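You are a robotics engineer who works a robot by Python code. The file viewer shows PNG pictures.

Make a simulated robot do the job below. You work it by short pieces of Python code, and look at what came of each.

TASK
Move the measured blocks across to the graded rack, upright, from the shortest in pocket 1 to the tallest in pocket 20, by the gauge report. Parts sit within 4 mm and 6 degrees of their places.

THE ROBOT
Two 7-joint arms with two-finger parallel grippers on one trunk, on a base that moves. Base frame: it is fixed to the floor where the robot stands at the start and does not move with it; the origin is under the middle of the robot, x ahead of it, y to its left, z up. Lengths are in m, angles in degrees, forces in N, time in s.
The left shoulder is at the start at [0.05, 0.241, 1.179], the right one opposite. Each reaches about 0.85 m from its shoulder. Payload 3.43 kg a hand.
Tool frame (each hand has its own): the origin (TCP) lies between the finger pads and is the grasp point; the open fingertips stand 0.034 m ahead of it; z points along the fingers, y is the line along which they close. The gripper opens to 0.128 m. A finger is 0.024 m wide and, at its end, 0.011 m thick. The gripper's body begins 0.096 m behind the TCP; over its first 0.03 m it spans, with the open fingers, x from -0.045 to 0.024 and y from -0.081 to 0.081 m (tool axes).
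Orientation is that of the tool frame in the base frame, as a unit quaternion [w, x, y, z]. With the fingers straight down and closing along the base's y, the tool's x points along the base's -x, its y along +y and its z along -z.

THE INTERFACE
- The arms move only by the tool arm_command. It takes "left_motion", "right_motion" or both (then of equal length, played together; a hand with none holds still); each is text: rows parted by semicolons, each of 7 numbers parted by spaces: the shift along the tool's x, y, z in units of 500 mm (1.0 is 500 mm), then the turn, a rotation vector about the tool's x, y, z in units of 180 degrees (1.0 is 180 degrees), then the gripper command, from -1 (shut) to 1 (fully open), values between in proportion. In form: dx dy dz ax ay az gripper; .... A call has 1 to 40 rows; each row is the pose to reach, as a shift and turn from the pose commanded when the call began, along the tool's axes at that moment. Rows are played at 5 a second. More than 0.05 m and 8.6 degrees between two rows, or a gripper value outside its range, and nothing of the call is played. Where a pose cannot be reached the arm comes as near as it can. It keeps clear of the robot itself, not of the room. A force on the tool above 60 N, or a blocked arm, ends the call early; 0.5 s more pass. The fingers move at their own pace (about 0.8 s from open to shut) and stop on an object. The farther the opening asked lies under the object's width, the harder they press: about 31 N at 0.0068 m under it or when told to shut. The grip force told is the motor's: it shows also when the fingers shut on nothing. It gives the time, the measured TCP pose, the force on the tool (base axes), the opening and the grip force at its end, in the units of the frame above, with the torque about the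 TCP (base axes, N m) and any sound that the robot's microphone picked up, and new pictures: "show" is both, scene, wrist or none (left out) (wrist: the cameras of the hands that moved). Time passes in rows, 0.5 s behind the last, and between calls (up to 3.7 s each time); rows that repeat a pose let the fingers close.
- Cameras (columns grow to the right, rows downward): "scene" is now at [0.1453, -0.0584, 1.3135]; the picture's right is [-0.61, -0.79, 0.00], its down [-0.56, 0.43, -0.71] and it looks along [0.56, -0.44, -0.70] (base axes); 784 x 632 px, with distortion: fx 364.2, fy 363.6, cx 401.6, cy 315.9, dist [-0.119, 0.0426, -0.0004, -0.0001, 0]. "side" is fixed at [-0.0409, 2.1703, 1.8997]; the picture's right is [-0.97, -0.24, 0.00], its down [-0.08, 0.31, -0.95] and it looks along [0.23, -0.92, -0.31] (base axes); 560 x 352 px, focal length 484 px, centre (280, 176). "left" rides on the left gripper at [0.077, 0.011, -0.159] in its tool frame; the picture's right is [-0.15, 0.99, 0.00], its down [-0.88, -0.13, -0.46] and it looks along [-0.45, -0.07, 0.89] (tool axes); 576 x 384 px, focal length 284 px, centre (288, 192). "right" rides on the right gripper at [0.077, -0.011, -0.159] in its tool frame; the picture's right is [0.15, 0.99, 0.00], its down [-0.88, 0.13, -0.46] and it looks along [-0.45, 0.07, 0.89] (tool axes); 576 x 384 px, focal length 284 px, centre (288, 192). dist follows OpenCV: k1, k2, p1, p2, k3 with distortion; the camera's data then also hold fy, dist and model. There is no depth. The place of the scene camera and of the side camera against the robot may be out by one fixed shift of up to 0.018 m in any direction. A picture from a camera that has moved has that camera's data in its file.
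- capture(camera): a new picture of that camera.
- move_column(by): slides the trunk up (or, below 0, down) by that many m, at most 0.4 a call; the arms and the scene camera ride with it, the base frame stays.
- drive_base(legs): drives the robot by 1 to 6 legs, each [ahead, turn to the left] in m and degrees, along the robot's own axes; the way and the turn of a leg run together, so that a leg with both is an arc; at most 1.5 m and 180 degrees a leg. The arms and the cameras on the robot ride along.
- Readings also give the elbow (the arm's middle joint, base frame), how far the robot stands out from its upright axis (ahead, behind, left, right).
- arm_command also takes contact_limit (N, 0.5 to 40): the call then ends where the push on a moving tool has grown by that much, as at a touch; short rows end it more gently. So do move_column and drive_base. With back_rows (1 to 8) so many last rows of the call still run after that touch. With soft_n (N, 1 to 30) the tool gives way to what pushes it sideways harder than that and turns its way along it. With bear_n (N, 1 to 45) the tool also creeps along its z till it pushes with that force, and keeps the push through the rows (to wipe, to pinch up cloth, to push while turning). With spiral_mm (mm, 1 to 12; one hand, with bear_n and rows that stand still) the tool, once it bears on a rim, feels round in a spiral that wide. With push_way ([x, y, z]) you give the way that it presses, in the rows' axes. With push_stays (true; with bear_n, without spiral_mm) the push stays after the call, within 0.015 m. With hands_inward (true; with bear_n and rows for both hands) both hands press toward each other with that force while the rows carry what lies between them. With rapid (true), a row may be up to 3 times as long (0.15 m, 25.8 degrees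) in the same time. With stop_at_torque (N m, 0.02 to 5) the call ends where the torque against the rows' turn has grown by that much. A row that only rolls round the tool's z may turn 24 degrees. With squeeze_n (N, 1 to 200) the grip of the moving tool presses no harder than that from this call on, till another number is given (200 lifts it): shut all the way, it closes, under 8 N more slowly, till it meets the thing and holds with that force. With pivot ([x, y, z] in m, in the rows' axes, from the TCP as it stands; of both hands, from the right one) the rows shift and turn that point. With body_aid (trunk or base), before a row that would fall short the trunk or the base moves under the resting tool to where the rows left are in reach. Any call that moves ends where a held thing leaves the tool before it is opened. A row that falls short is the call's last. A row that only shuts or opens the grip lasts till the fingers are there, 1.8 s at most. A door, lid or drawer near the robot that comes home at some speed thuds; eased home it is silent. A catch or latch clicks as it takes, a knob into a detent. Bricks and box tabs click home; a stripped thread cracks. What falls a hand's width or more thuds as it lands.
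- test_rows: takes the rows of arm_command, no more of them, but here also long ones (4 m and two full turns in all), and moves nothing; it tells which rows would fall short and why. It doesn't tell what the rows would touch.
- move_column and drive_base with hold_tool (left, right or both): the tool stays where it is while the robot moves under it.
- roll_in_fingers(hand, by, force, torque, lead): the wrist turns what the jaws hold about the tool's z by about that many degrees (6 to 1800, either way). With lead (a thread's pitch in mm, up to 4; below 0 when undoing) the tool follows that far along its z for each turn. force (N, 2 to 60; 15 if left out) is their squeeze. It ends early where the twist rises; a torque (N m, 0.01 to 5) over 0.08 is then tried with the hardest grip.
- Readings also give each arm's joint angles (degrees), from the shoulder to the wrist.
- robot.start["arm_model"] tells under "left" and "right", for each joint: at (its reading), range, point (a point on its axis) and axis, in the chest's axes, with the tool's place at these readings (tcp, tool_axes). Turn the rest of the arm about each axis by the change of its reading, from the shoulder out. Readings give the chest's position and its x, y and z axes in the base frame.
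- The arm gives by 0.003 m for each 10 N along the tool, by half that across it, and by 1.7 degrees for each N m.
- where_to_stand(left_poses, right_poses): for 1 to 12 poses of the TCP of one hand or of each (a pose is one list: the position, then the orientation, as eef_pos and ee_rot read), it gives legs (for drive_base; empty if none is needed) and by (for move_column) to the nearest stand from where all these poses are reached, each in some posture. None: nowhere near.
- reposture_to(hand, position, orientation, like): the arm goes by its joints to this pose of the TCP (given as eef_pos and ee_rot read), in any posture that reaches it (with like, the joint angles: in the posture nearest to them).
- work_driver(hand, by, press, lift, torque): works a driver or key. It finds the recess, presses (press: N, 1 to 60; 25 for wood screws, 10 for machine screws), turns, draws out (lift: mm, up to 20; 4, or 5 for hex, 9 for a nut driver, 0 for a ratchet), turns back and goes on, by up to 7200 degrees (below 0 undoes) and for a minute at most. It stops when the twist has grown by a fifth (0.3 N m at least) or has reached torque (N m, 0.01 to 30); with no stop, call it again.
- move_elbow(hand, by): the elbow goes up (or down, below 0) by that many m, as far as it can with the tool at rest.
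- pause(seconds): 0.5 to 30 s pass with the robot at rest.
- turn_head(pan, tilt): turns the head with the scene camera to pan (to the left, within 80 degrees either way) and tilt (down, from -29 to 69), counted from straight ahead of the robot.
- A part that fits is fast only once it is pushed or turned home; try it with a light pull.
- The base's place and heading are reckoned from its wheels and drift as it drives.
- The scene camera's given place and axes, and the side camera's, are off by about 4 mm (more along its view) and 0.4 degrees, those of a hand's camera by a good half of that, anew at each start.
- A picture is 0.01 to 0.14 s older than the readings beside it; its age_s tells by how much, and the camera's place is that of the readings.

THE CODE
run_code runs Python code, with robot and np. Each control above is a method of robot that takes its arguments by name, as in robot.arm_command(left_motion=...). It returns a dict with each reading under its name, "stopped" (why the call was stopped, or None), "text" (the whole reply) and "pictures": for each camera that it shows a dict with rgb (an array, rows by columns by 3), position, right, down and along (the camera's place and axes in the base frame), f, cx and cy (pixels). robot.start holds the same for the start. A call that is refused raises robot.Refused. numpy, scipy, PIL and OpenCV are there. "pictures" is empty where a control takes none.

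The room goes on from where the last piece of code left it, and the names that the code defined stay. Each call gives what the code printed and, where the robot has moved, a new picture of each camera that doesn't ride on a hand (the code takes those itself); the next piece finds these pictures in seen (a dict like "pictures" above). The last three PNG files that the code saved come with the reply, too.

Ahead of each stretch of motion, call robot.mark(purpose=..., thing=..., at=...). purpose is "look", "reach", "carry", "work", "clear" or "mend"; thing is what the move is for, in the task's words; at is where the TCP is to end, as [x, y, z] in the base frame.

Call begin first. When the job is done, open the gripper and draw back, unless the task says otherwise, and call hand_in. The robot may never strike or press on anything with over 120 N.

Request:
begin()

```text
The code runs in /workdir/runs/start0.
t: 0.0
left_eef_pos: [0.3005, -0.0574, 1.2093]
left_ee_rot: [0.0, 0.0, 1.0, 0.0]
left_contact_force: [0.3, 0.0, -0.7]
left_torque: [0.03, 0.02, -0.03]
left_gripper_width: 0.128
left_finger_force: 0.1
left_joint angles: [127.7, 2.4, -79.5, 86.7, -52.2, 101.7, -88.0]
left_elbow: [0.2932, 0.2355, 1.3687]
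right_eef_pos: [0.2635, -0.3912, 1.1337]
right_ee_rot: [0.001, -0.001, 1.0, 0.0]
right_contact_force: [0.6, -0.3, 0.0]
right_torque: [-0.03, 0.02, -0.01]
right_gripper_width: 0.1279
right_finger_force: 0.1
right_joint angles: [29.5, 104.6, 4.4, 123.5, 121.4, -110.0, 35.8]
right_elbow: [0.0299, -0.5409, 1.2583]
trunk travel left (down, up): [-0.35, 0.051]
robot x, y, heading: [0.0006, -0.0, -0.2]
stands out: [0.362, 0.28, 0.297, 0.611]
chest position: [-0.0005, 0.0001, 1.1794]
chest axes: [[1.0, 0.0, 0.0], [0.0, 1.0, 0.0], [0.0, 0.0, 1.0]]
head pan, tilt: [-37.8, 44.6]
at 0 s; pictures: scene, side
```

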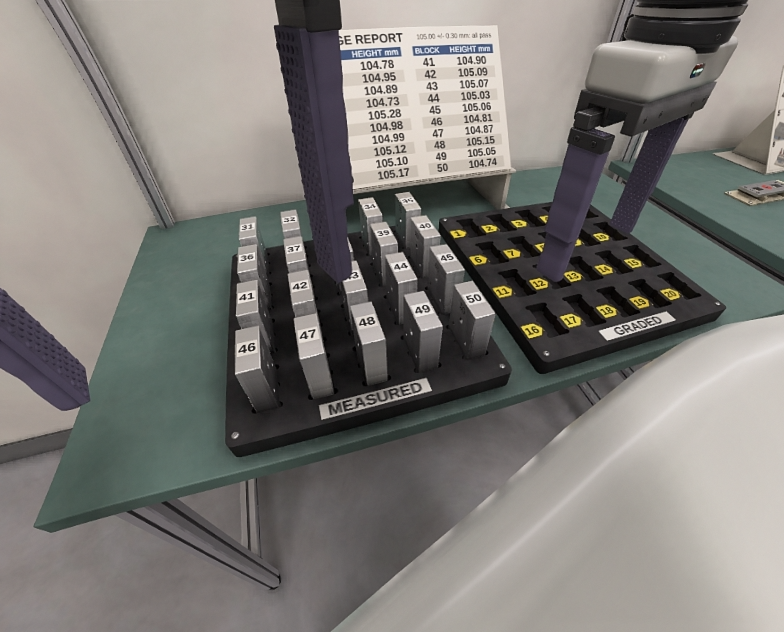

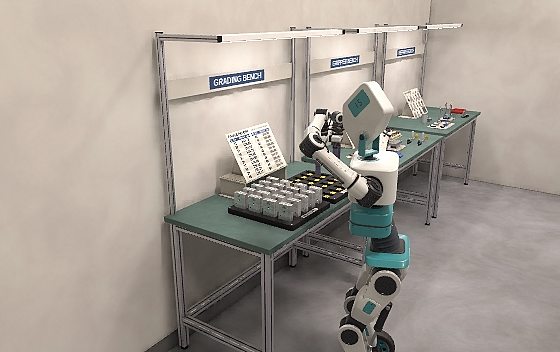

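```python
import numpy as np, cv2, json
from PIL import Image
print(robot.start.keys())
for k,v in robot.start.items():
    if k!='pictures': print(k, v)
for k,p in robot.start['pictures'].items():
    print(k,{a:b for a,b in p.items() if a!='rgb'})
def save(p,name,scale=1,crop=None):
    im=p['rgb'] if isinstance(p,dict) else p
    if crop: im=im[crop[1]:crop[3],crop[0]:crop[2]]
    im=cv2.resize(im,None,fx=scale,fy=scale,interpolation=cv2.INTER_CUBIC)
    Image.fromarray(im).save(name)
L=robot.capture(camera='left'); R=robot.capture(camera='right')
print(L.keys())
pl=L['pictures']['left']; pr=R['pictures']['right']
for p in (pl,pr): print({a:b for a,b in p.items() if a!='rgb'})
save(pl,'l.png',2); save(pr,'r.png',2)
save(robot.start['pictures']['scene'],'s.png',2)
```

```text
dict_keys(['stopped', 'text', 't', 'left_eef_pos', 'left_ee_rot', 'left_contact_force', 'left_torque', 'left_gripper_width', 'left_finger_force', 'left_joint angles', 'left_elbow', 'right_eef_pos', 'right_ee_rot', 'right_contact_force', 'right_torque', 'right_gripper_width', 'right_finger_force', 'right_joint angles', 'right_elbow', 'trunk travel left (down, up)', 'robot x, y, heading', 'stands out', 'chest position', 'chest axes', 'head pan, tilt', 'pictures', 'arm_model'])
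stopped None
text t: 0.0
left_eef_pos: [0.3005, -0.0574, 1.2093]
left_ee_rot: [0.0, 0.0, 1.0, 0.0]
left_contact_force: [0.3, 0.0, -0.7]
left_torque: [0.03, 0.02, -0.03]
left_gripper_width: 0.128
left_finger_force: 0.1
left_joint angles: [127.7, 2.4, -79.5, 86.7, -52.2, 101.7, -88.0]
left_elbow: [0.2932, 0.2355, 1.3687]
right_eef_pos: [0.2635, -0.3912, 1.1337]
right_ee_rot: [0.001, -0.001, 1.0, 0.0]
right_contact_force: [0.6, -0.3, 0.0]
right_torque: [-0.03, 0.02, -0.01]
right_gripper_width: 0.1279
right_finger_force: 0.1
right_joint angles: [29.5, 104.6, 4.4, 123.5, 121.4, -110.0, 35.8]
right_elbow: [0.0299, -0.5409, 1.2583]
trunk travel left (down, up): [-0.35, 0.051]
robot x, y, heading: [0.0006, -0.0, -0.2]
stands out: [0.362, 0.28, 0.297, 0.611]
chest position: [-0.0005, 0.0001, 1.1794]
chest axes: [[1.0, 0.0, 0.0], [0.0, 1.0, 0.0], [0.0, 0.0, 1.0]]
head pan, tilt: [-37.8, 44.6]
t 0.0
left_eef_pos [0.3005, -0.0574, 1.2093]
left_ee_rot [0.0, 0.0, 1.0, 0.0]
left_contact_force [0.3, 0.0, -0.7]
left_torque [0.03, 0.02, -0.03]
left_gripper_width 0.128
left_finger_force 0.1
left_joint angles [127.7, 2.4, -79.5, 86.7, -52.2, 101.7, -88.0]
left_elbow [0.2932, 0.2355, 1.3687]
right_eef_pos [0.2635, -0.3912, 1.1337]
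right_ee_rot [0.001, -0.001, 1.0, 0.0]
right_contact_force [0.6, -0.3, 0.0]
right_torque [-0.03, 0.02, -0.01]
right_gripper_width 0.1279
right_finger_force 0.1
right_joint angles [29.5, 104.6, 4.4, 123.5, 121.4, -110.0, 35.8]
right_elbow [0.0299, -0.5409, 1.2583]
trunk travel left (down, up) [-0.35, 0.051]
robot x, y, heading [0.0006, -0.0, -0.2]
stands out [0.362, 0.28, 0.297, 0.611]
chest position [-0.0005, 0.0001, 1.1794]
chest axes [[1.0, 0.0, 0.0], [0.0, 1.0, 0.0], [0.0, 0.0, 1.0]]
head pan, tilt [-37.8, 44.6]
arm_model {'left': {'at': [127.69, 2.44, -79.54, 86.7, -52.21, 101.69, -88.03], 'range': [[-66.0, 170.0], [-23.0, 147.0], [-147.0, 147.0], [2.0, 144.0], [-164.0, 164.0], [-115.0, 115.0], [-172.0, 172.0]], 'point': [[0.05, 0.1767, 0.0], [0.05, 0.2411, 0.0], [0.1235, 0.2451, 0.0568], [0.2935, 0.2347, 0.1927], [0.3063, 0.1428, 0.2243], [0.2998, -0.0568, 0.266], [0.2998, -0.0569, 0.211]], 'axis': [[0.0, -1.0, 0.0], [-0.6114, 0.0, 0.7913], [-0.7906, -0.0426, -0.6109], [0.6074, -0.1813, -0.7734], [0.0321, 0.9784, -0.2041], [0.9995, -0.0327, 0.0004], [-0.0003, 0.0016, 1.0]], 'slides': [False, False, False, False, False, False, False], 'tcp': [0.2998, -0.0572, 0.03], 'tool_axes': [[-1.0, -0.0016, -0.0003], [-0.0016, 1.0, -0.0016], [0.0003, -0.0016, -1.0]]}, 'right': {'at': [29.51, 104.56, 4.42, 123.53, 121.4, -110.05, 35.81], 'range': [[-66.0, 170.0], [-23.0, 147.0], [-147.0, 147.0], [2.0, 144.0], [-164.0, 164.0], [-115.0, 115.0], [-172.0, 172.0]], 'point': [[0.05, -0.1768, 0.0], [0.05, -0.2412, 0.0], [0.0385, -0.3312, 0.0203], [0.0282, -0.5408, 0.0789], [0.1084, -0.5039, 0.1216], [0.2637, -0.3915, 0.1916], [0.2637, -0.3915, 0.1366]], 'axis': [[0.0, -1.0, 0.0], [-0.8702, 0.0, -0.4926], [-0.1238, -0.9679, 0.2188], [-0.5425, 0.2506, 0.8018], [0.761, 0.5507, 0.3428], [0.5863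, -0.8101, 0.0], [0.0, 0.0, -1.0]], 'slides': [False, False, False, False, False, False, False], 'tcp': [0.2637, -0.3915, -0.0444], 'tool_axes': [[-1.0, -0.0015, 0.0], [-0.0015, 1.0, 0.0], [0.0, 0.0, -1.0]]}}
scene {'position': array([ 0.1453, -0.0584,  1.3135]), 'right': array([-0.6126, -0.7904,  0.    ]), 'down': array([-0.5551,  0.4302, -0.7119]), 'along': array([ 0.5627, -0.4361, -0.7023]), 'f': 364.2, 'cx': 401.6, 'cy': 315.9, 'fy': 363.6, 'dist': array([-1.19e-01,  4.26e-02, -4.00e-04, -1.00e-04,  0.00e+00]), 'model': 'radial', 'age_s': 0.047}
right {'position': array([ 0.1855, -0.4015,  1.2942]), 'right': array([-1.476e-01,  9.890e-01, -7.000e-04]), 'down': array([0.8803, 0.1316, 0.4558]), 'along': array([ 0.4509,  0.0666, -0.8901]), 'f': 284.3, 'cx': 288.0, 'cy': 192.0, 'age_s': 0.032}
left {'position': array([ 0.223 , -0.0463,  1.3672]), 'right': array([ 0.1446,  0.9895, -0.0018]), 'down': array([ 0.8807, -0.1279,  0.4562]), 'along': array([ 0.4511, -0.0676, -0.8899]), 'f': 284.3, 'cx': 288.0, 'cy': 192.0, 'age_s': 0.042}
side {'position': array([-0.0409,  2.1703,  1.8997]), 'right': array([-0.9706, -0.2407,  0.    ]), 'down': array([-0.0757,  0.3053, -0.9492]), 'along': array([ 0.2285, -0.9213, -0.3146]), 'f': 483.6, 'cx': 280.0, 'cy': 176.0, 'age_s': 0.048}
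dict_keys(['stopped', 'text', 'taken', 'pictures'])
{'position': array([ 0.223 , -0.0463,  1.3672]), 'right': array([ 0.1446,  0.9895, -0.0018]), 'down': array([ 0.8807, -0.1279,  0.4562]), 'along': array([ 0.4511, -0.0676, -0.8899]), 'f': 284.3, 'cx': 288.0, 'cy': 192.0, 'age_s': 0.042}
{'position': array([ 0.1855, -0.4015,  1.2942]), 'right': array([-1.476e-01,  9.890e-01, -7.000e-04]), 'down': array([0.8803, 0.1316, 0.4558]), 'along': array([ 0.4509,  0.0666, -0.8901]), 'f': 284.3, 'cx': 288.0, 'cy': 192.0, 'age_s': 0.032}
at 0 s; pictures: l.png, r.png, s.png
```

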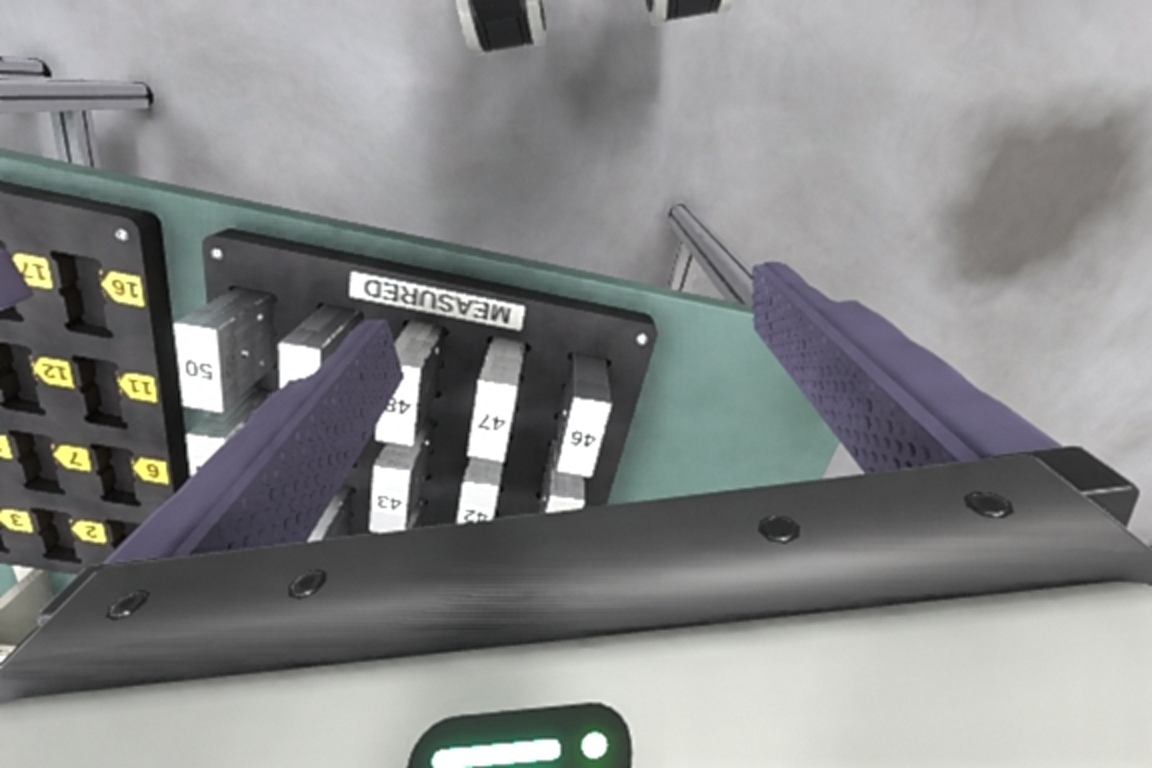

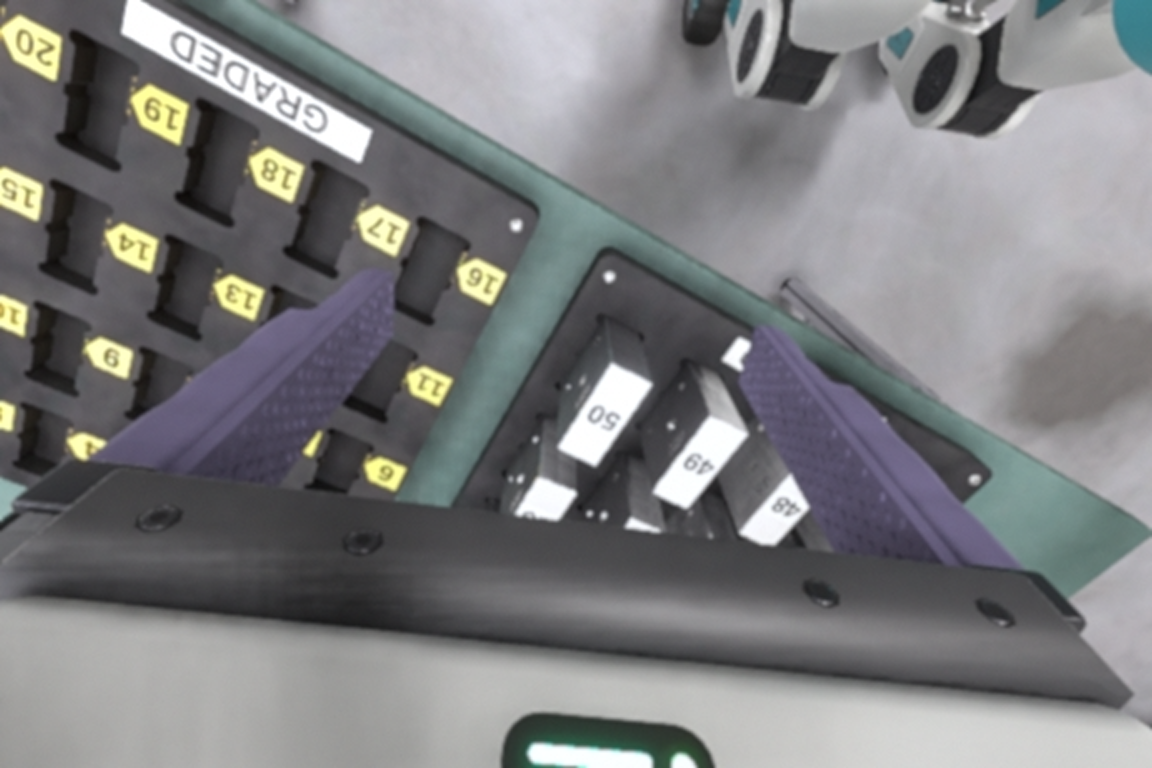

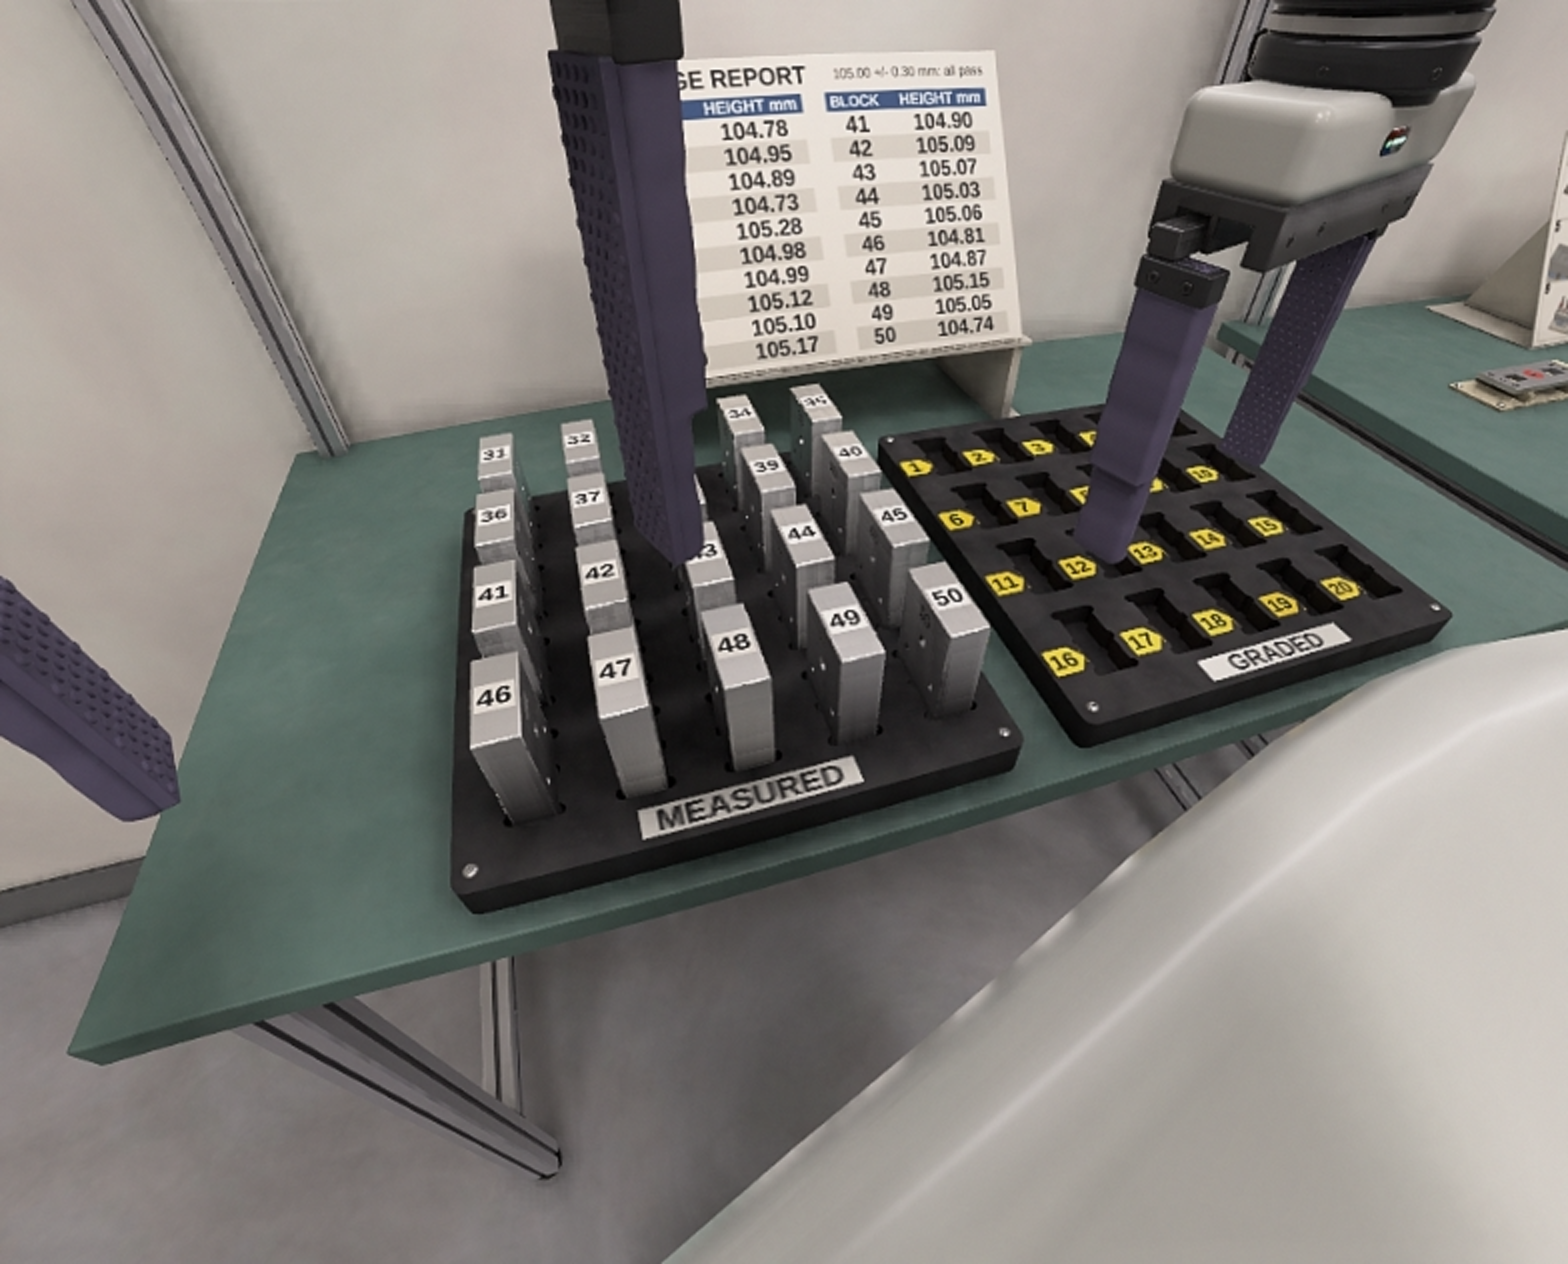

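```python
ps=robot.start['pictures']['scene']; pside=robot.start['pictures']['side']
def ray(p,u,v):
    x=(u-p['cx'])/p['f']; y=(v-p['cy'])/p.get('fy',p['f'])
    if 'dist' in p:
        K=np.array([[p['f'],0,p['cx']],[0,p['fy'],p['cy']],[0,0,1]])
        x,y=cv2.undistortPointsIter(np.array([[[u,v]]],float),K,np.array(p['dist']),None,None,(3,100,1e-9))[0,0]
    d=x*np.array(p['right'])+y*np.array(p['down'])+np.array(p['along'])
    return np.array(p['position']),d/np.linalg.norm(d)
def proj(p,X):
    X=np.atleast_2d(X)-p['position']
    x=X@p['right'];y=X@p['down'];z=X@p['along']
    x=x/z;y=y/z
    if 'dist' in p:
        k1,k2,p1,p2,k3=p['dist']; r2=x*x+y*y; s=1+k1*r2+k2*r2**2+k3*r2**3
        x,y=x*s+2*p1*x*y+p2*(r2+2*x*x), y*s+p1*(r2+2*y*y)+2*p2*x*y
    return np.stack([p['cx']+p['f']*x,p['cy']+p.get('fy',p['f'])*y],1)
def tri(obs):
    A=np.zeros((3,3));b=np.zeros(3)
    for p,u,v in obs:
        o,d=ray(p,u,v);M=np.eye(3)-np.outer(d,d);A+=M;b+=M@o
    X=np.linalg.solve(A,b)
    return X,[np.round(proj(p,X)[0]-[u,v],1) for p,u,v in obs]
def onz(p,u,v,z):
    o,d=ray(p,u,v);return o+d*(z-o[2])/d[2]
h=lambda u,v:(u/2,v/2)
np.set_printoptions(precision=4,suppress=True,linewidth=150)
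for n,s,l,r in [('M nl',(470,872),(642,339),(975,480)),('M nr',(1004,733),(217,253),(609,276)),('G nl',(1092,707),(121,234),(516,225)),
   ('50 fl',(908,571),(223,412),(595,467)),('50 nr',(990,626),(173,321),(612,360)),('50 nl',(950,639),(216,330),(653,384))]:
    print(n,tri([(ps,*h(*s)),(pl,*h(*l)),(pr,*h(*r))]), tri([(pl,*h(*l)),(pr,*h(*r))]))
save(ps,'a.png',5,(210,180,530,470)); save(ps,'b.png',5,(430,180,740,390)); save(pside,'c.png',6,(200,110,370,250))
```

```text
M nl (array([ 0.4278, -0.0197,  0.9004]), [array([1.3, 4.6]), array([-1.1,  2.3]), array([0.9, 1.3])]) (array([ 0.4276, -0.0172,  0.8946]), [array([-0.1,  0.7]), array([ 0.2, -0.7])])
M nr (array([ 0.2993, -0.3603,  0.9022]), [array([2. , 4.2]), array([-1.5,  2. ]), array([0.6, 2.4])]) (array([ 0.2977, -0.3611,  0.8954]), [array([-0. ,  0.1]), array([ 0. , -0.1])])
G nl (array([ 0.2732, -0.4287,  0.9048]), [array([2.5, 3.9]), array([-1.3,  2.2]), array([0.8, 2.7])]) (array([ 0.2711, -0.4305,  0.8978]), [array([0. , 0.1]), array([ 0. , -0.1])])
50 fl (array([ 0.4056, -0.3553,  0.9831]), [array([1.3, 4. ]), array([-1.5,  2.1]), array([0.6, 2. ])]) (array([ 0.4054, -0.3558,  0.978 ]), [array([-0.1,  0.3]), array([ 0.1, -0.4])])
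50 nr (array([ 0.3285, -0.3575,  0.9849]), [array([3.2, 5.7]), array([-1.6,  2.5]), array([0.8, 4.2])]) (array([ 0.3265, -0.3586,  0.9783]), [array([-0. , -0.3]), array([-0.1,  0.4])])
50 nl (array([ 0.3394, -0.33  ,  0.9837]), [array([2.2, 4.4]), array([-1.2,  2.1]), array([0.6, 2.7])]) (array([ 0.338 , -0.3305,  0.9789]), [array([-0. ,  0.1]), array([ 0. , -0.1])])
at 0 s; pictures: a.png, b.png, c.png
```

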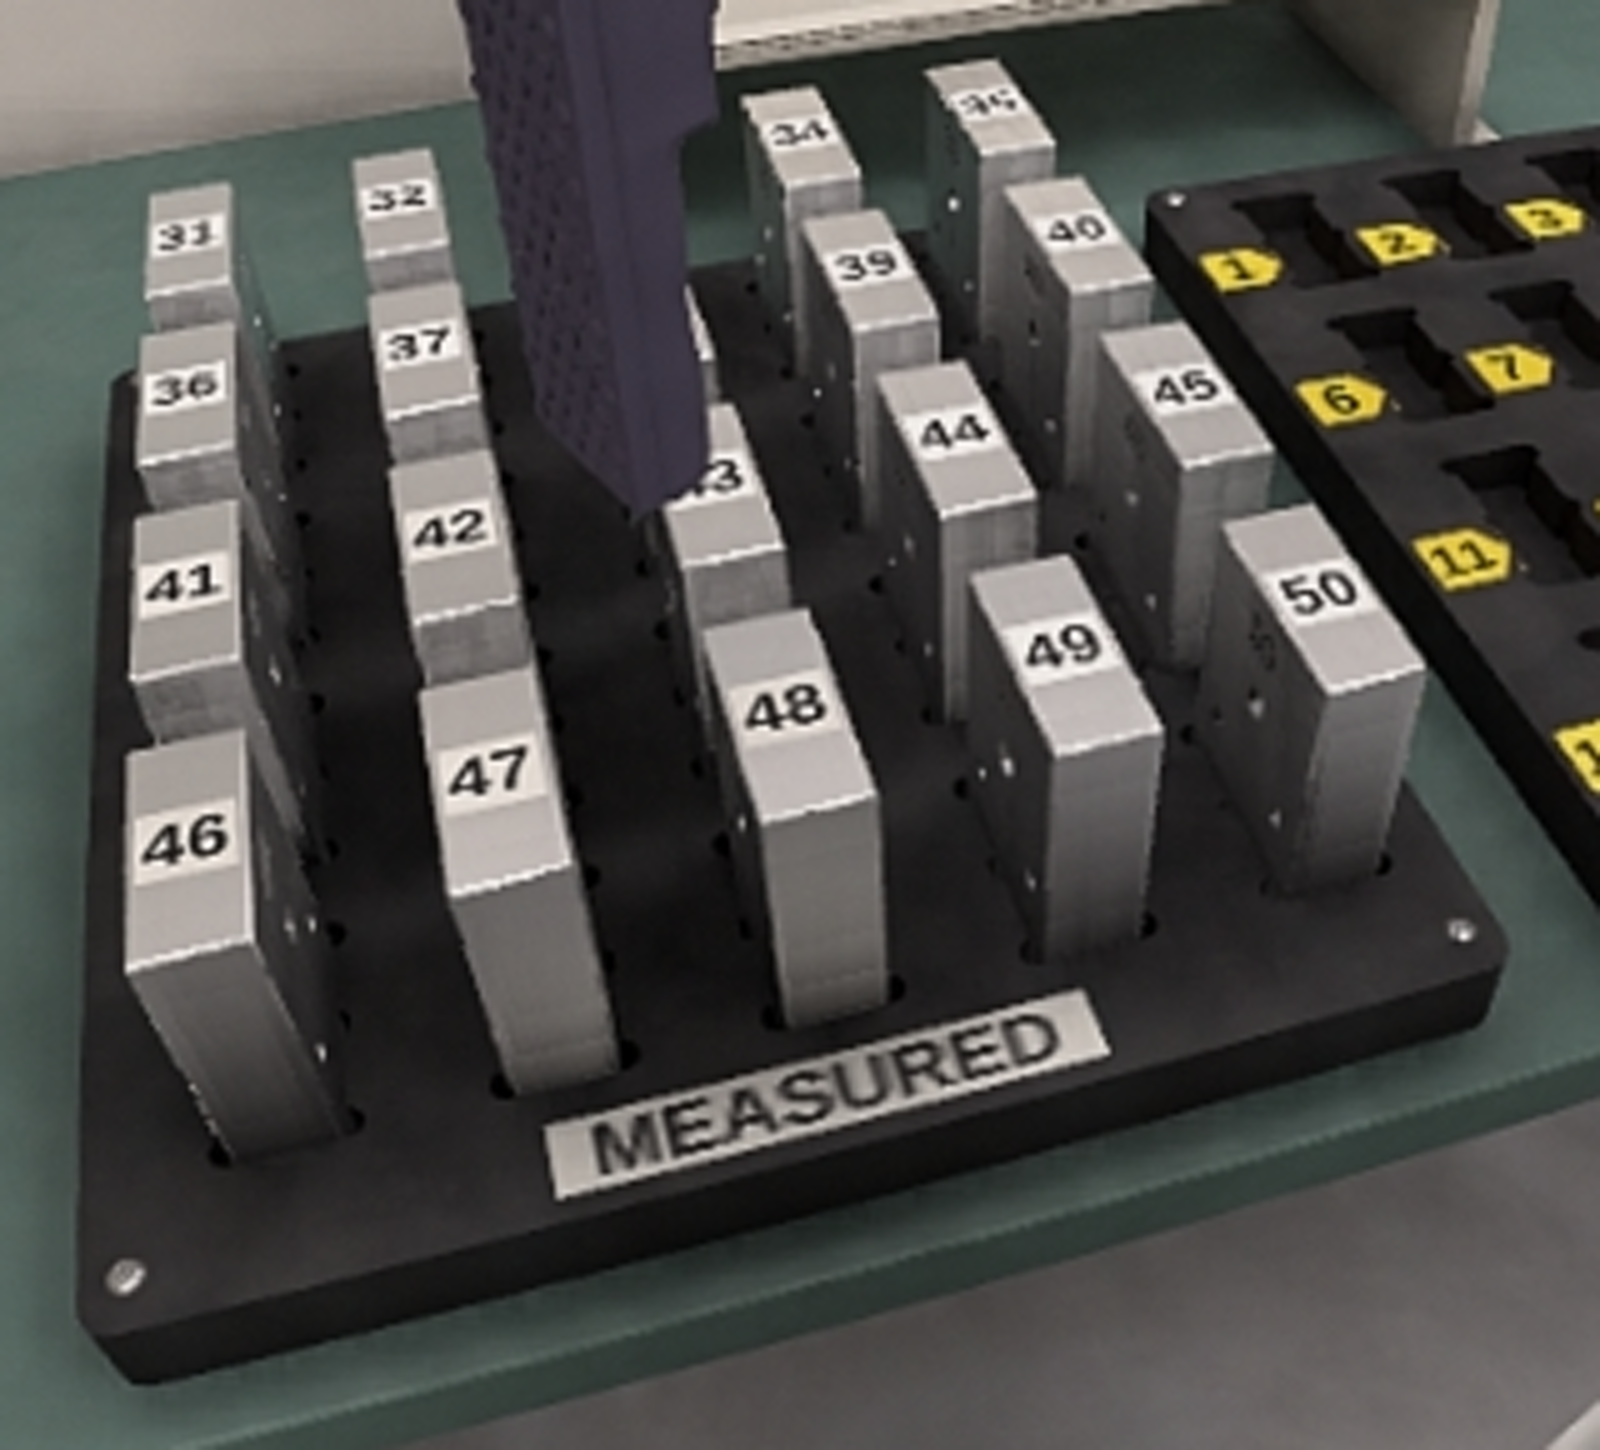

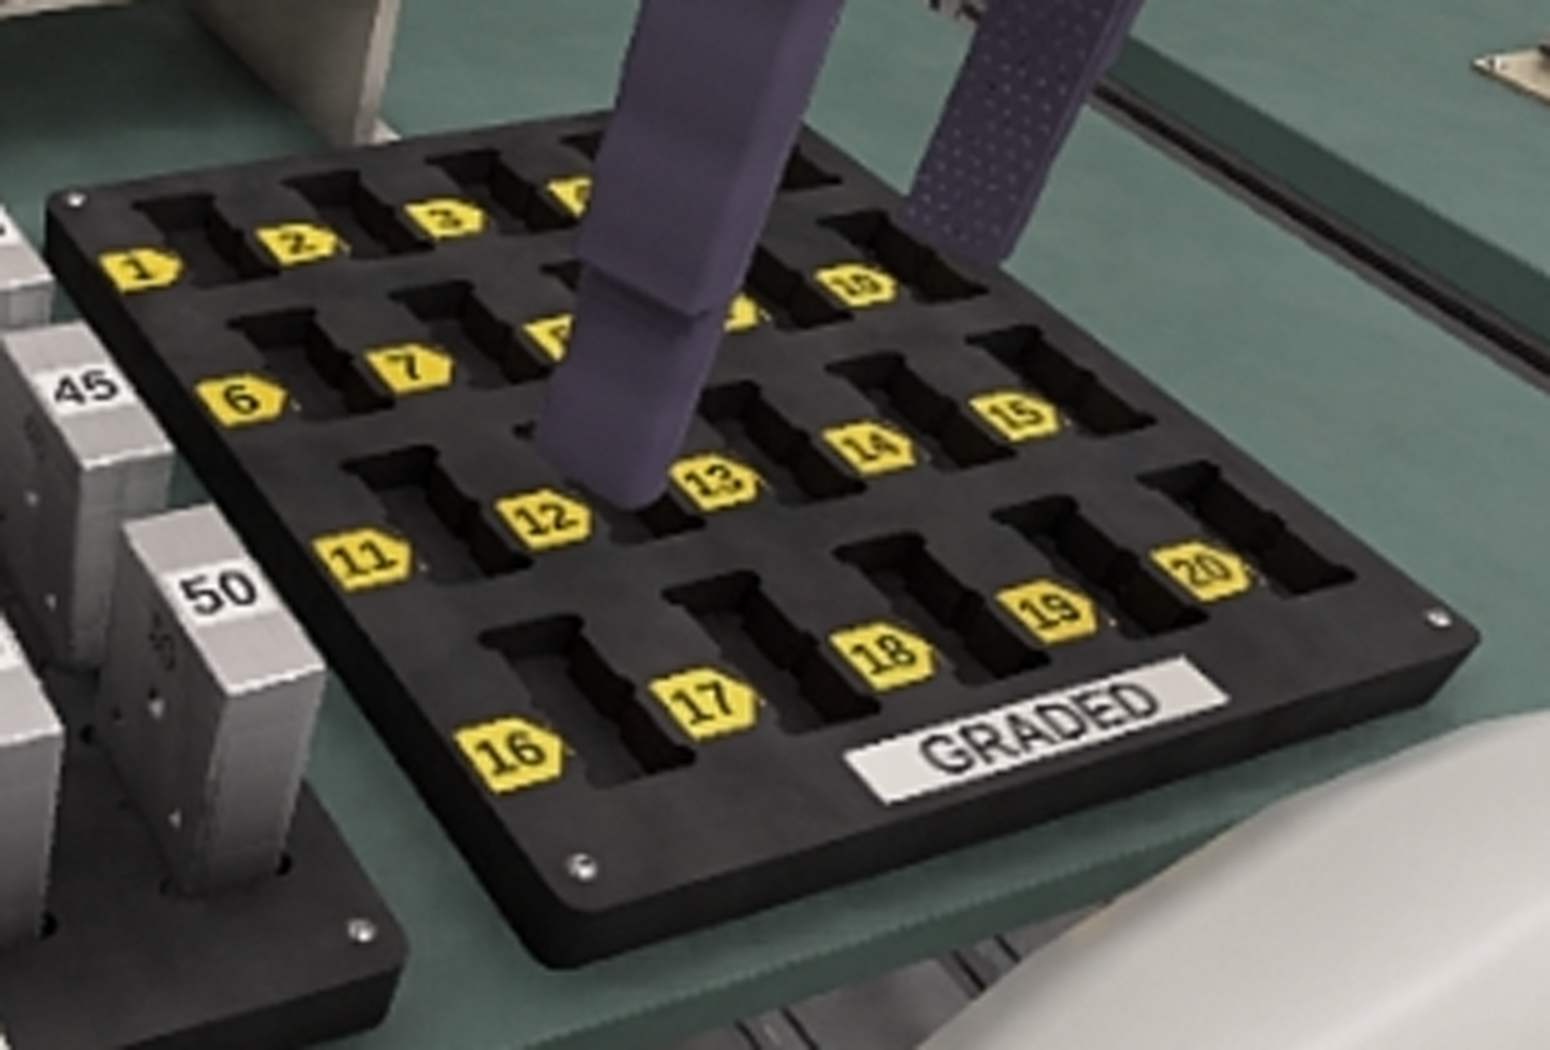

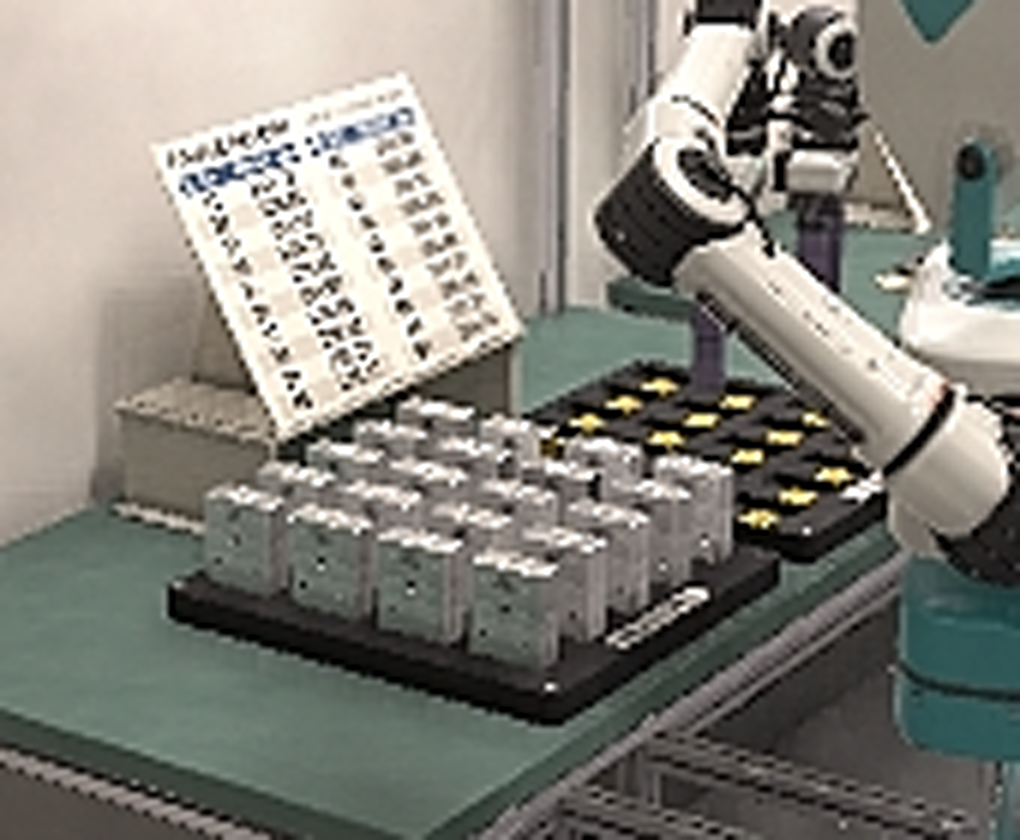

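```python
from scipy.optimize import least_squares
from scipy.spatial.transform import Rotation as Ro
# scene camera shift estimate from hand-camera triangulation
pts=[((470,872),(642,339),(975,480)),((1004,733),(217,253),(609,276)),((1092,707),(121,234),(516,225)),((908,571),(223,412),(595,467)),((950,639),(216,330),(653,384))]
XX=[tri([(pl,*h(*l)),(pr,*h(*r))])[0] for s,l,r in pts]
def shifted(p,d):
    q=dict(p);q['position']=p['position']+d;return q
r=least_squares(lambda d:np.concatenate([proj(shifted(ps,d),X)[0]-h(*s[0]) for X,s in zip(XX,pts)]),np.zeros(3))
print(r.x,r.fun); ps2=shifted(ps,r.x)
O=XX[1]; v=XX[0]-XX[1]; v[2]=0; v/=np.linalg.norm(v); u=np.array([v[1],-v[0],0]); print('yaw',np.degrees(np.arctan2(u[1],u[0])))
uv=lambda X:np.array([(X-O)@u,(X-O)@v,X[2]])
A=lambda x,y:(210+(x+.5)/5-.5,180+(y+.5)/5-.5)
B=lambda x,y:(430+(x+.5)/5-.5,180+(y+.5)/5-.5)
for n,c in [(46,[(128,755),(243,733),(253,945),(128,968)]),(50,[(1224,524),(1311,505),(1422,668),(1331,694)]),(31,[(150,195),(230,183),(234,280),(147,293)]),(35,[(924,72),(998,60),(1055,143),(980,153)])]:
    print(n,[uv(onz(ps2,*A(*q),0.978)) for q in c])
for n,q in [('G nl',(581,866)),('G nr',(1438,617)),('G fl',(75,200)),('16 fl',(485,635)),('16 fr',(578,620)),('16 nr',(690,765)),('16nl',(590,785)),('20 fl',(1143,477)),('20 nr',(1352,578)),('1 fl',(135,203))]:
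    print(n,uv(onz(ps2,*B(*q),0.896)))
for q in [(68,1052),(700,885),(1200,745),(297,453),(1100,335)]:
    print('table',uv(onz(ps2,*h(*q),0.866)))
for q in [(500,50),(690,18)]:
    print('wheel',onz(pl,*h(*q),0.1),onz(pl,*h(*q),0.2))
for q in [(705,44),(800,105),(980,137)]:
    print('knee/wheel', onz(pr,*h(*q),0.1),onz(pr,*h(*q),0.4))
print('robot',uv(np.zeros(3)),'shoulder',uv(np.array([.05,-.241,0])))
for q,q2 in [((995,50),(200+405/6,110+75/6)),((1022,338),(200+520/6,110+332/6))]:
    X,e=tri([(ps2,*h(*q)),(pside,*q2)]);print('report',uv(X),e)
save(pside,'c.png',4,(150,70,450,352))
```

```text
[-0.0088  0.0037 -0.0046] [ 0.0603 -0.5802 -0.0675  0.4891  0.5866  0.3271 -0.7301 -0.012   0.1935 -0.1219]
yaw -20.703348809222035
46 [array([0.0982, 0.3413, 0.978 ]), array([0.0975, 0.3121, 0.978 ]), array([0.0268, 0.3116, 0.978 ]), array([0.0282, 0.3402, 0.978 ])]
50 [array([0.1007, 0.0405, 0.978 ]), array([0.1014, 0.0129, 0.978 ]), array([0.0308, 0.0136, 0.978 ]), array([0.0291, 0.0409, 0.978 ])]
31 [array([0.3953, 0.3425, 0.978 ]), array([0.3942, 0.3131, 0.978 ]), array([0.3231, 0.3119, 0.978 ]), array([0.3246, 0.3415, 0.978 ])]
35 [array([0.398 , 0.0429, 0.978 ]), array([0.3996, 0.0112, 0.978 ]), array([0.3267, 0.0124, 0.978 ]), array([0.3275, 0.0417, 0.978 ])]
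G nl [ 0.003  -0.0757  0.896 ]
G nr [ 0.005  -0.4485  0.896 ]
G fl [ 0.4065 -0.0754  0.896 ]
16 fl [ 0.1007 -0.1007  0.896 ]
16 fr [ 0.0978 -0.1359  0.896 ]
16 nr [ 0.0281 -0.1328  0.896 ]
16nl [ 0.0305 -0.0967  0.896 ]
20 fl [ 0.1029 -0.4023  0.896 ]
20 nr [ 0.0313 -0.435   0.896 ]
1 fl [ 0.3965 -0.1003  0.896 ]
table [-0.0356  0.6034  0.866 ]
table [-0.0339  0.2304  0.866 ]
table [-0.039  -0.1584  0.866 ]
table [0.659  0.6077 0.866 ]
table [ 0.6703 -0.5451  0.866 ]
wheel [ 0.1293 -0.1828  0.1   ] [ 0.1367 -0.1721  0.2   ]
wheel [0.1301 0.1818 0.1   ] [0.1374 0.1638 0.2   ]
knee/wheel [ 0.0736 -0.1835  0.1   ] [ 0.1017 -0.2383  0.4   ]
knee/wheel [0.1435 0.0183 0.1   ] [ 0.154  -0.0871  0.4   ]
knee/wheel [0.1456 0.3797 0.1   ] [0.1556 0.1835 0.4   ]
robot [-0.4061  0.2325  0.    ] shoulder [-0.2741  0.0247  0.    ]
report [ 0.6207 -0.2617  1.2393] [array([-0.3,  0.7]), array([ 0. , -0.2])]
report [ 0.4721 -0.2669  0.9687] [array([ 0. , -0.7]), array([0. , 0.2])]
at 0 s; pictures: c.png
```

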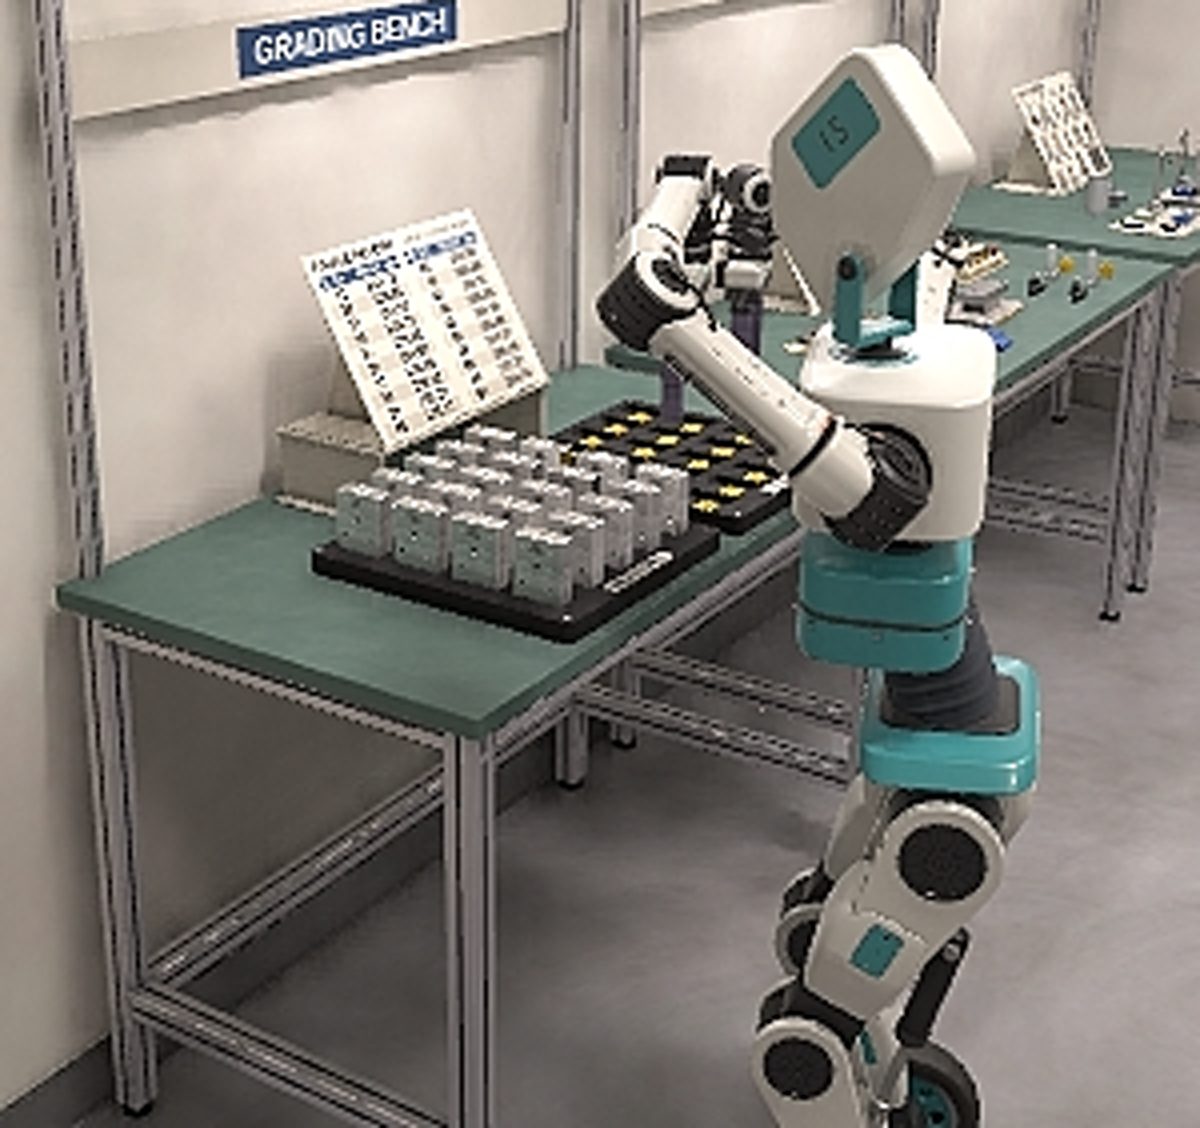

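```python
AM=robot.start['arm_model']
def fk(side,q,allp=False):
    m=AM[side];R=np.eye(3);t=np.zeros(3);P=[]
    for i in range(7):
        a=np.array(m['axis'][i]);a=a/np.linalg.norm(a);p=np.array(m['point'][i])
        P.append(R@p+t)
        Ri=Ro.from_rotvec(a*np.radians(q[i]-m['at'][i])).as_matrix()
        t=t+R@(p-Ri@p);R=R@Ri
    pos=R@np.array(m['tcp'])+t;Rt=R@np.array(m['tool_axes']).T
    return (pos,Rt,P) if allp else (pos,Rt)
def toolR(yaw,lean):
    R0=np.diag([-1.,1,-1])
    return Ro.from_euler('z',yaw,degrees=True).as_matrix()@Ro.from_euler('y',-lean,degrees=True).as_matrix()@R0
print(toolR(0,20))
def quat(R):
    x,y,z,w=Ro.from_matrix(R).as_quat();return [w,x,y,z]
def Rq(q): return Ro.from_quat([q[1],q[2],q[3],q[0]]).as_matrix()
yaw0=-20.7
W=lambda a,b,z:np.array([*(O+a*u+b*v)[:2],z])
corn={'31':(.36,.327),'46':(.064,.327),'50':(.064,.027),'35':(.36,.027),'p1':(.362,-.117),'p16':(.065,-.117),'p5':(.362,-.418),'p20':(.065,-.418)}
for lean in (0,15,25):
  for su in (-.274,-.2,-.15):
    S=W(su,-.045,1.179); out=[]
    for k,(a,b) in corn.items():
        out.append([round(np.linalg.norm(W(a,b,z)-toolR(yaw0,lean)[:,2]*.236-S),3) for z in (.95,1.08)])
    print(lean,su,dict(zip(corn,[list(map(float,o)) for o in out])))
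for lean in (0,15,25,35):
    poses=[[*W(*corn[k],z),*quat(toolR(yaw0,lean))] for k,z in [('31',.95),('31',1.08),('46',.95),('46',1.08),('p5',.95),('p5',1.08),('p20',.95),('p20',1.08),('50',.95),('50',1.08),('p16',.95),('p16',1.08)]]
    r=robot.where_to_stand(right_poses=[list(map(float,p)) for p in poses]); print(lean,r['text'])
```

```text
[[-0.9397  0.      0.342 ]
 [ 0.      1.      0.    ]
 [-0.342   0.     -0.9397]]
0 -0.274 {'31': [0.735, 0.748], '46': [0.503, 0.521], '50': [0.346, 0.372], '35': [0.638, 0.653], 'p1': [0.64, 0.655], 'p16': [0.347, 0.373], 'p5': [0.737, 0.75], 'p20': [0.504, 0.522]}
0 -0.2 {'31': [0.672, 0.686], '46': [0.456, 0.476], '50': [0.274, 0.306], '35': [0.565, 0.581], 'p1': [0.567, 0.583], 'p16': [0.275, 0.307], 'p5': [0.675, 0.688], 'p20': [0.458, 0.478]}
0 -0.15 {'31': [0.631, 0.646], '46': [0.429, 0.45], '50': [0.226, 0.264], '35': [0.515, 0.533], 'p1': [0.517, 0.535], 'p16': [0.227, 0.265], 'p5': [0.633, 0.648], 'p20': [0.431, 0.452]}
15 -0.274 {'31': [0.683, 0.695], '46': [0.464, 0.481], '50': [0.286, 0.314], '35': [0.577, 0.592], 'p1': [0.579, 0.594], 'p16': [0.287, 0.315], 'p5': [0.685, 0.697], 'p20': [0.465, 0.483]}
15 -0.2 {'31': [0.622, 0.636], '46': [0.424, 0.443], '50': [0.215, 0.251], '35': [0.504, 0.52], 'p1': [0.506, 0.522], 'p16': [0.216, 0.252], 'p5': [0.625, 0.638], 'p20': [0.425, 0.444]}
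15 -0.15 {'31': [0.583, 0.597], '46': [0.402, 0.422], '50': [0.169, 0.213], '35': [0.455, 0.473], 'p1': [0.457, 0.474], 'p16': [0.17, 0.213], 'p5': [0.585, 0.599], 'p20': [0.404, 0.424]}
25 -0.274 {'31': [0.651, 0.661], '46': [0.442, 0.456], '50': [0.249, 0.274], '35': [0.539, 0.551], 'p1': [0.541, 0.553], 'p16': [0.25, 0.275], 'p5': [0.653, 0.663], 'p20': [0.443, 0.458]}
25 -0.2 {'31': [0.592, 0.603], '46': [0.407, 0.423], '50': [0.18, 0.213], '35': [0.466, 0.48], 'p1': [0.468, 0.482], 'p16': [0.181, 0.214], 'p5': [0.594, 0.605], 'p20': [0.408, 0.424]}
25 -0.15 {'31': [0.554, 0.566], '46': [0.389, 0.406], '50': [0.136, 0.177], '35': [0.417, 0.432], 'p1': [0.419, 0.434], 'p16': [0.137, 0.178], 'p5': [0.556, 0.568], 'p20': [0.391, 0.407]}
0 legs: None
by: None
15 legs: None
by: None
25 legs: None
by: None
35 legs: None
by: None
at 0 s; pictures: scene, side
```

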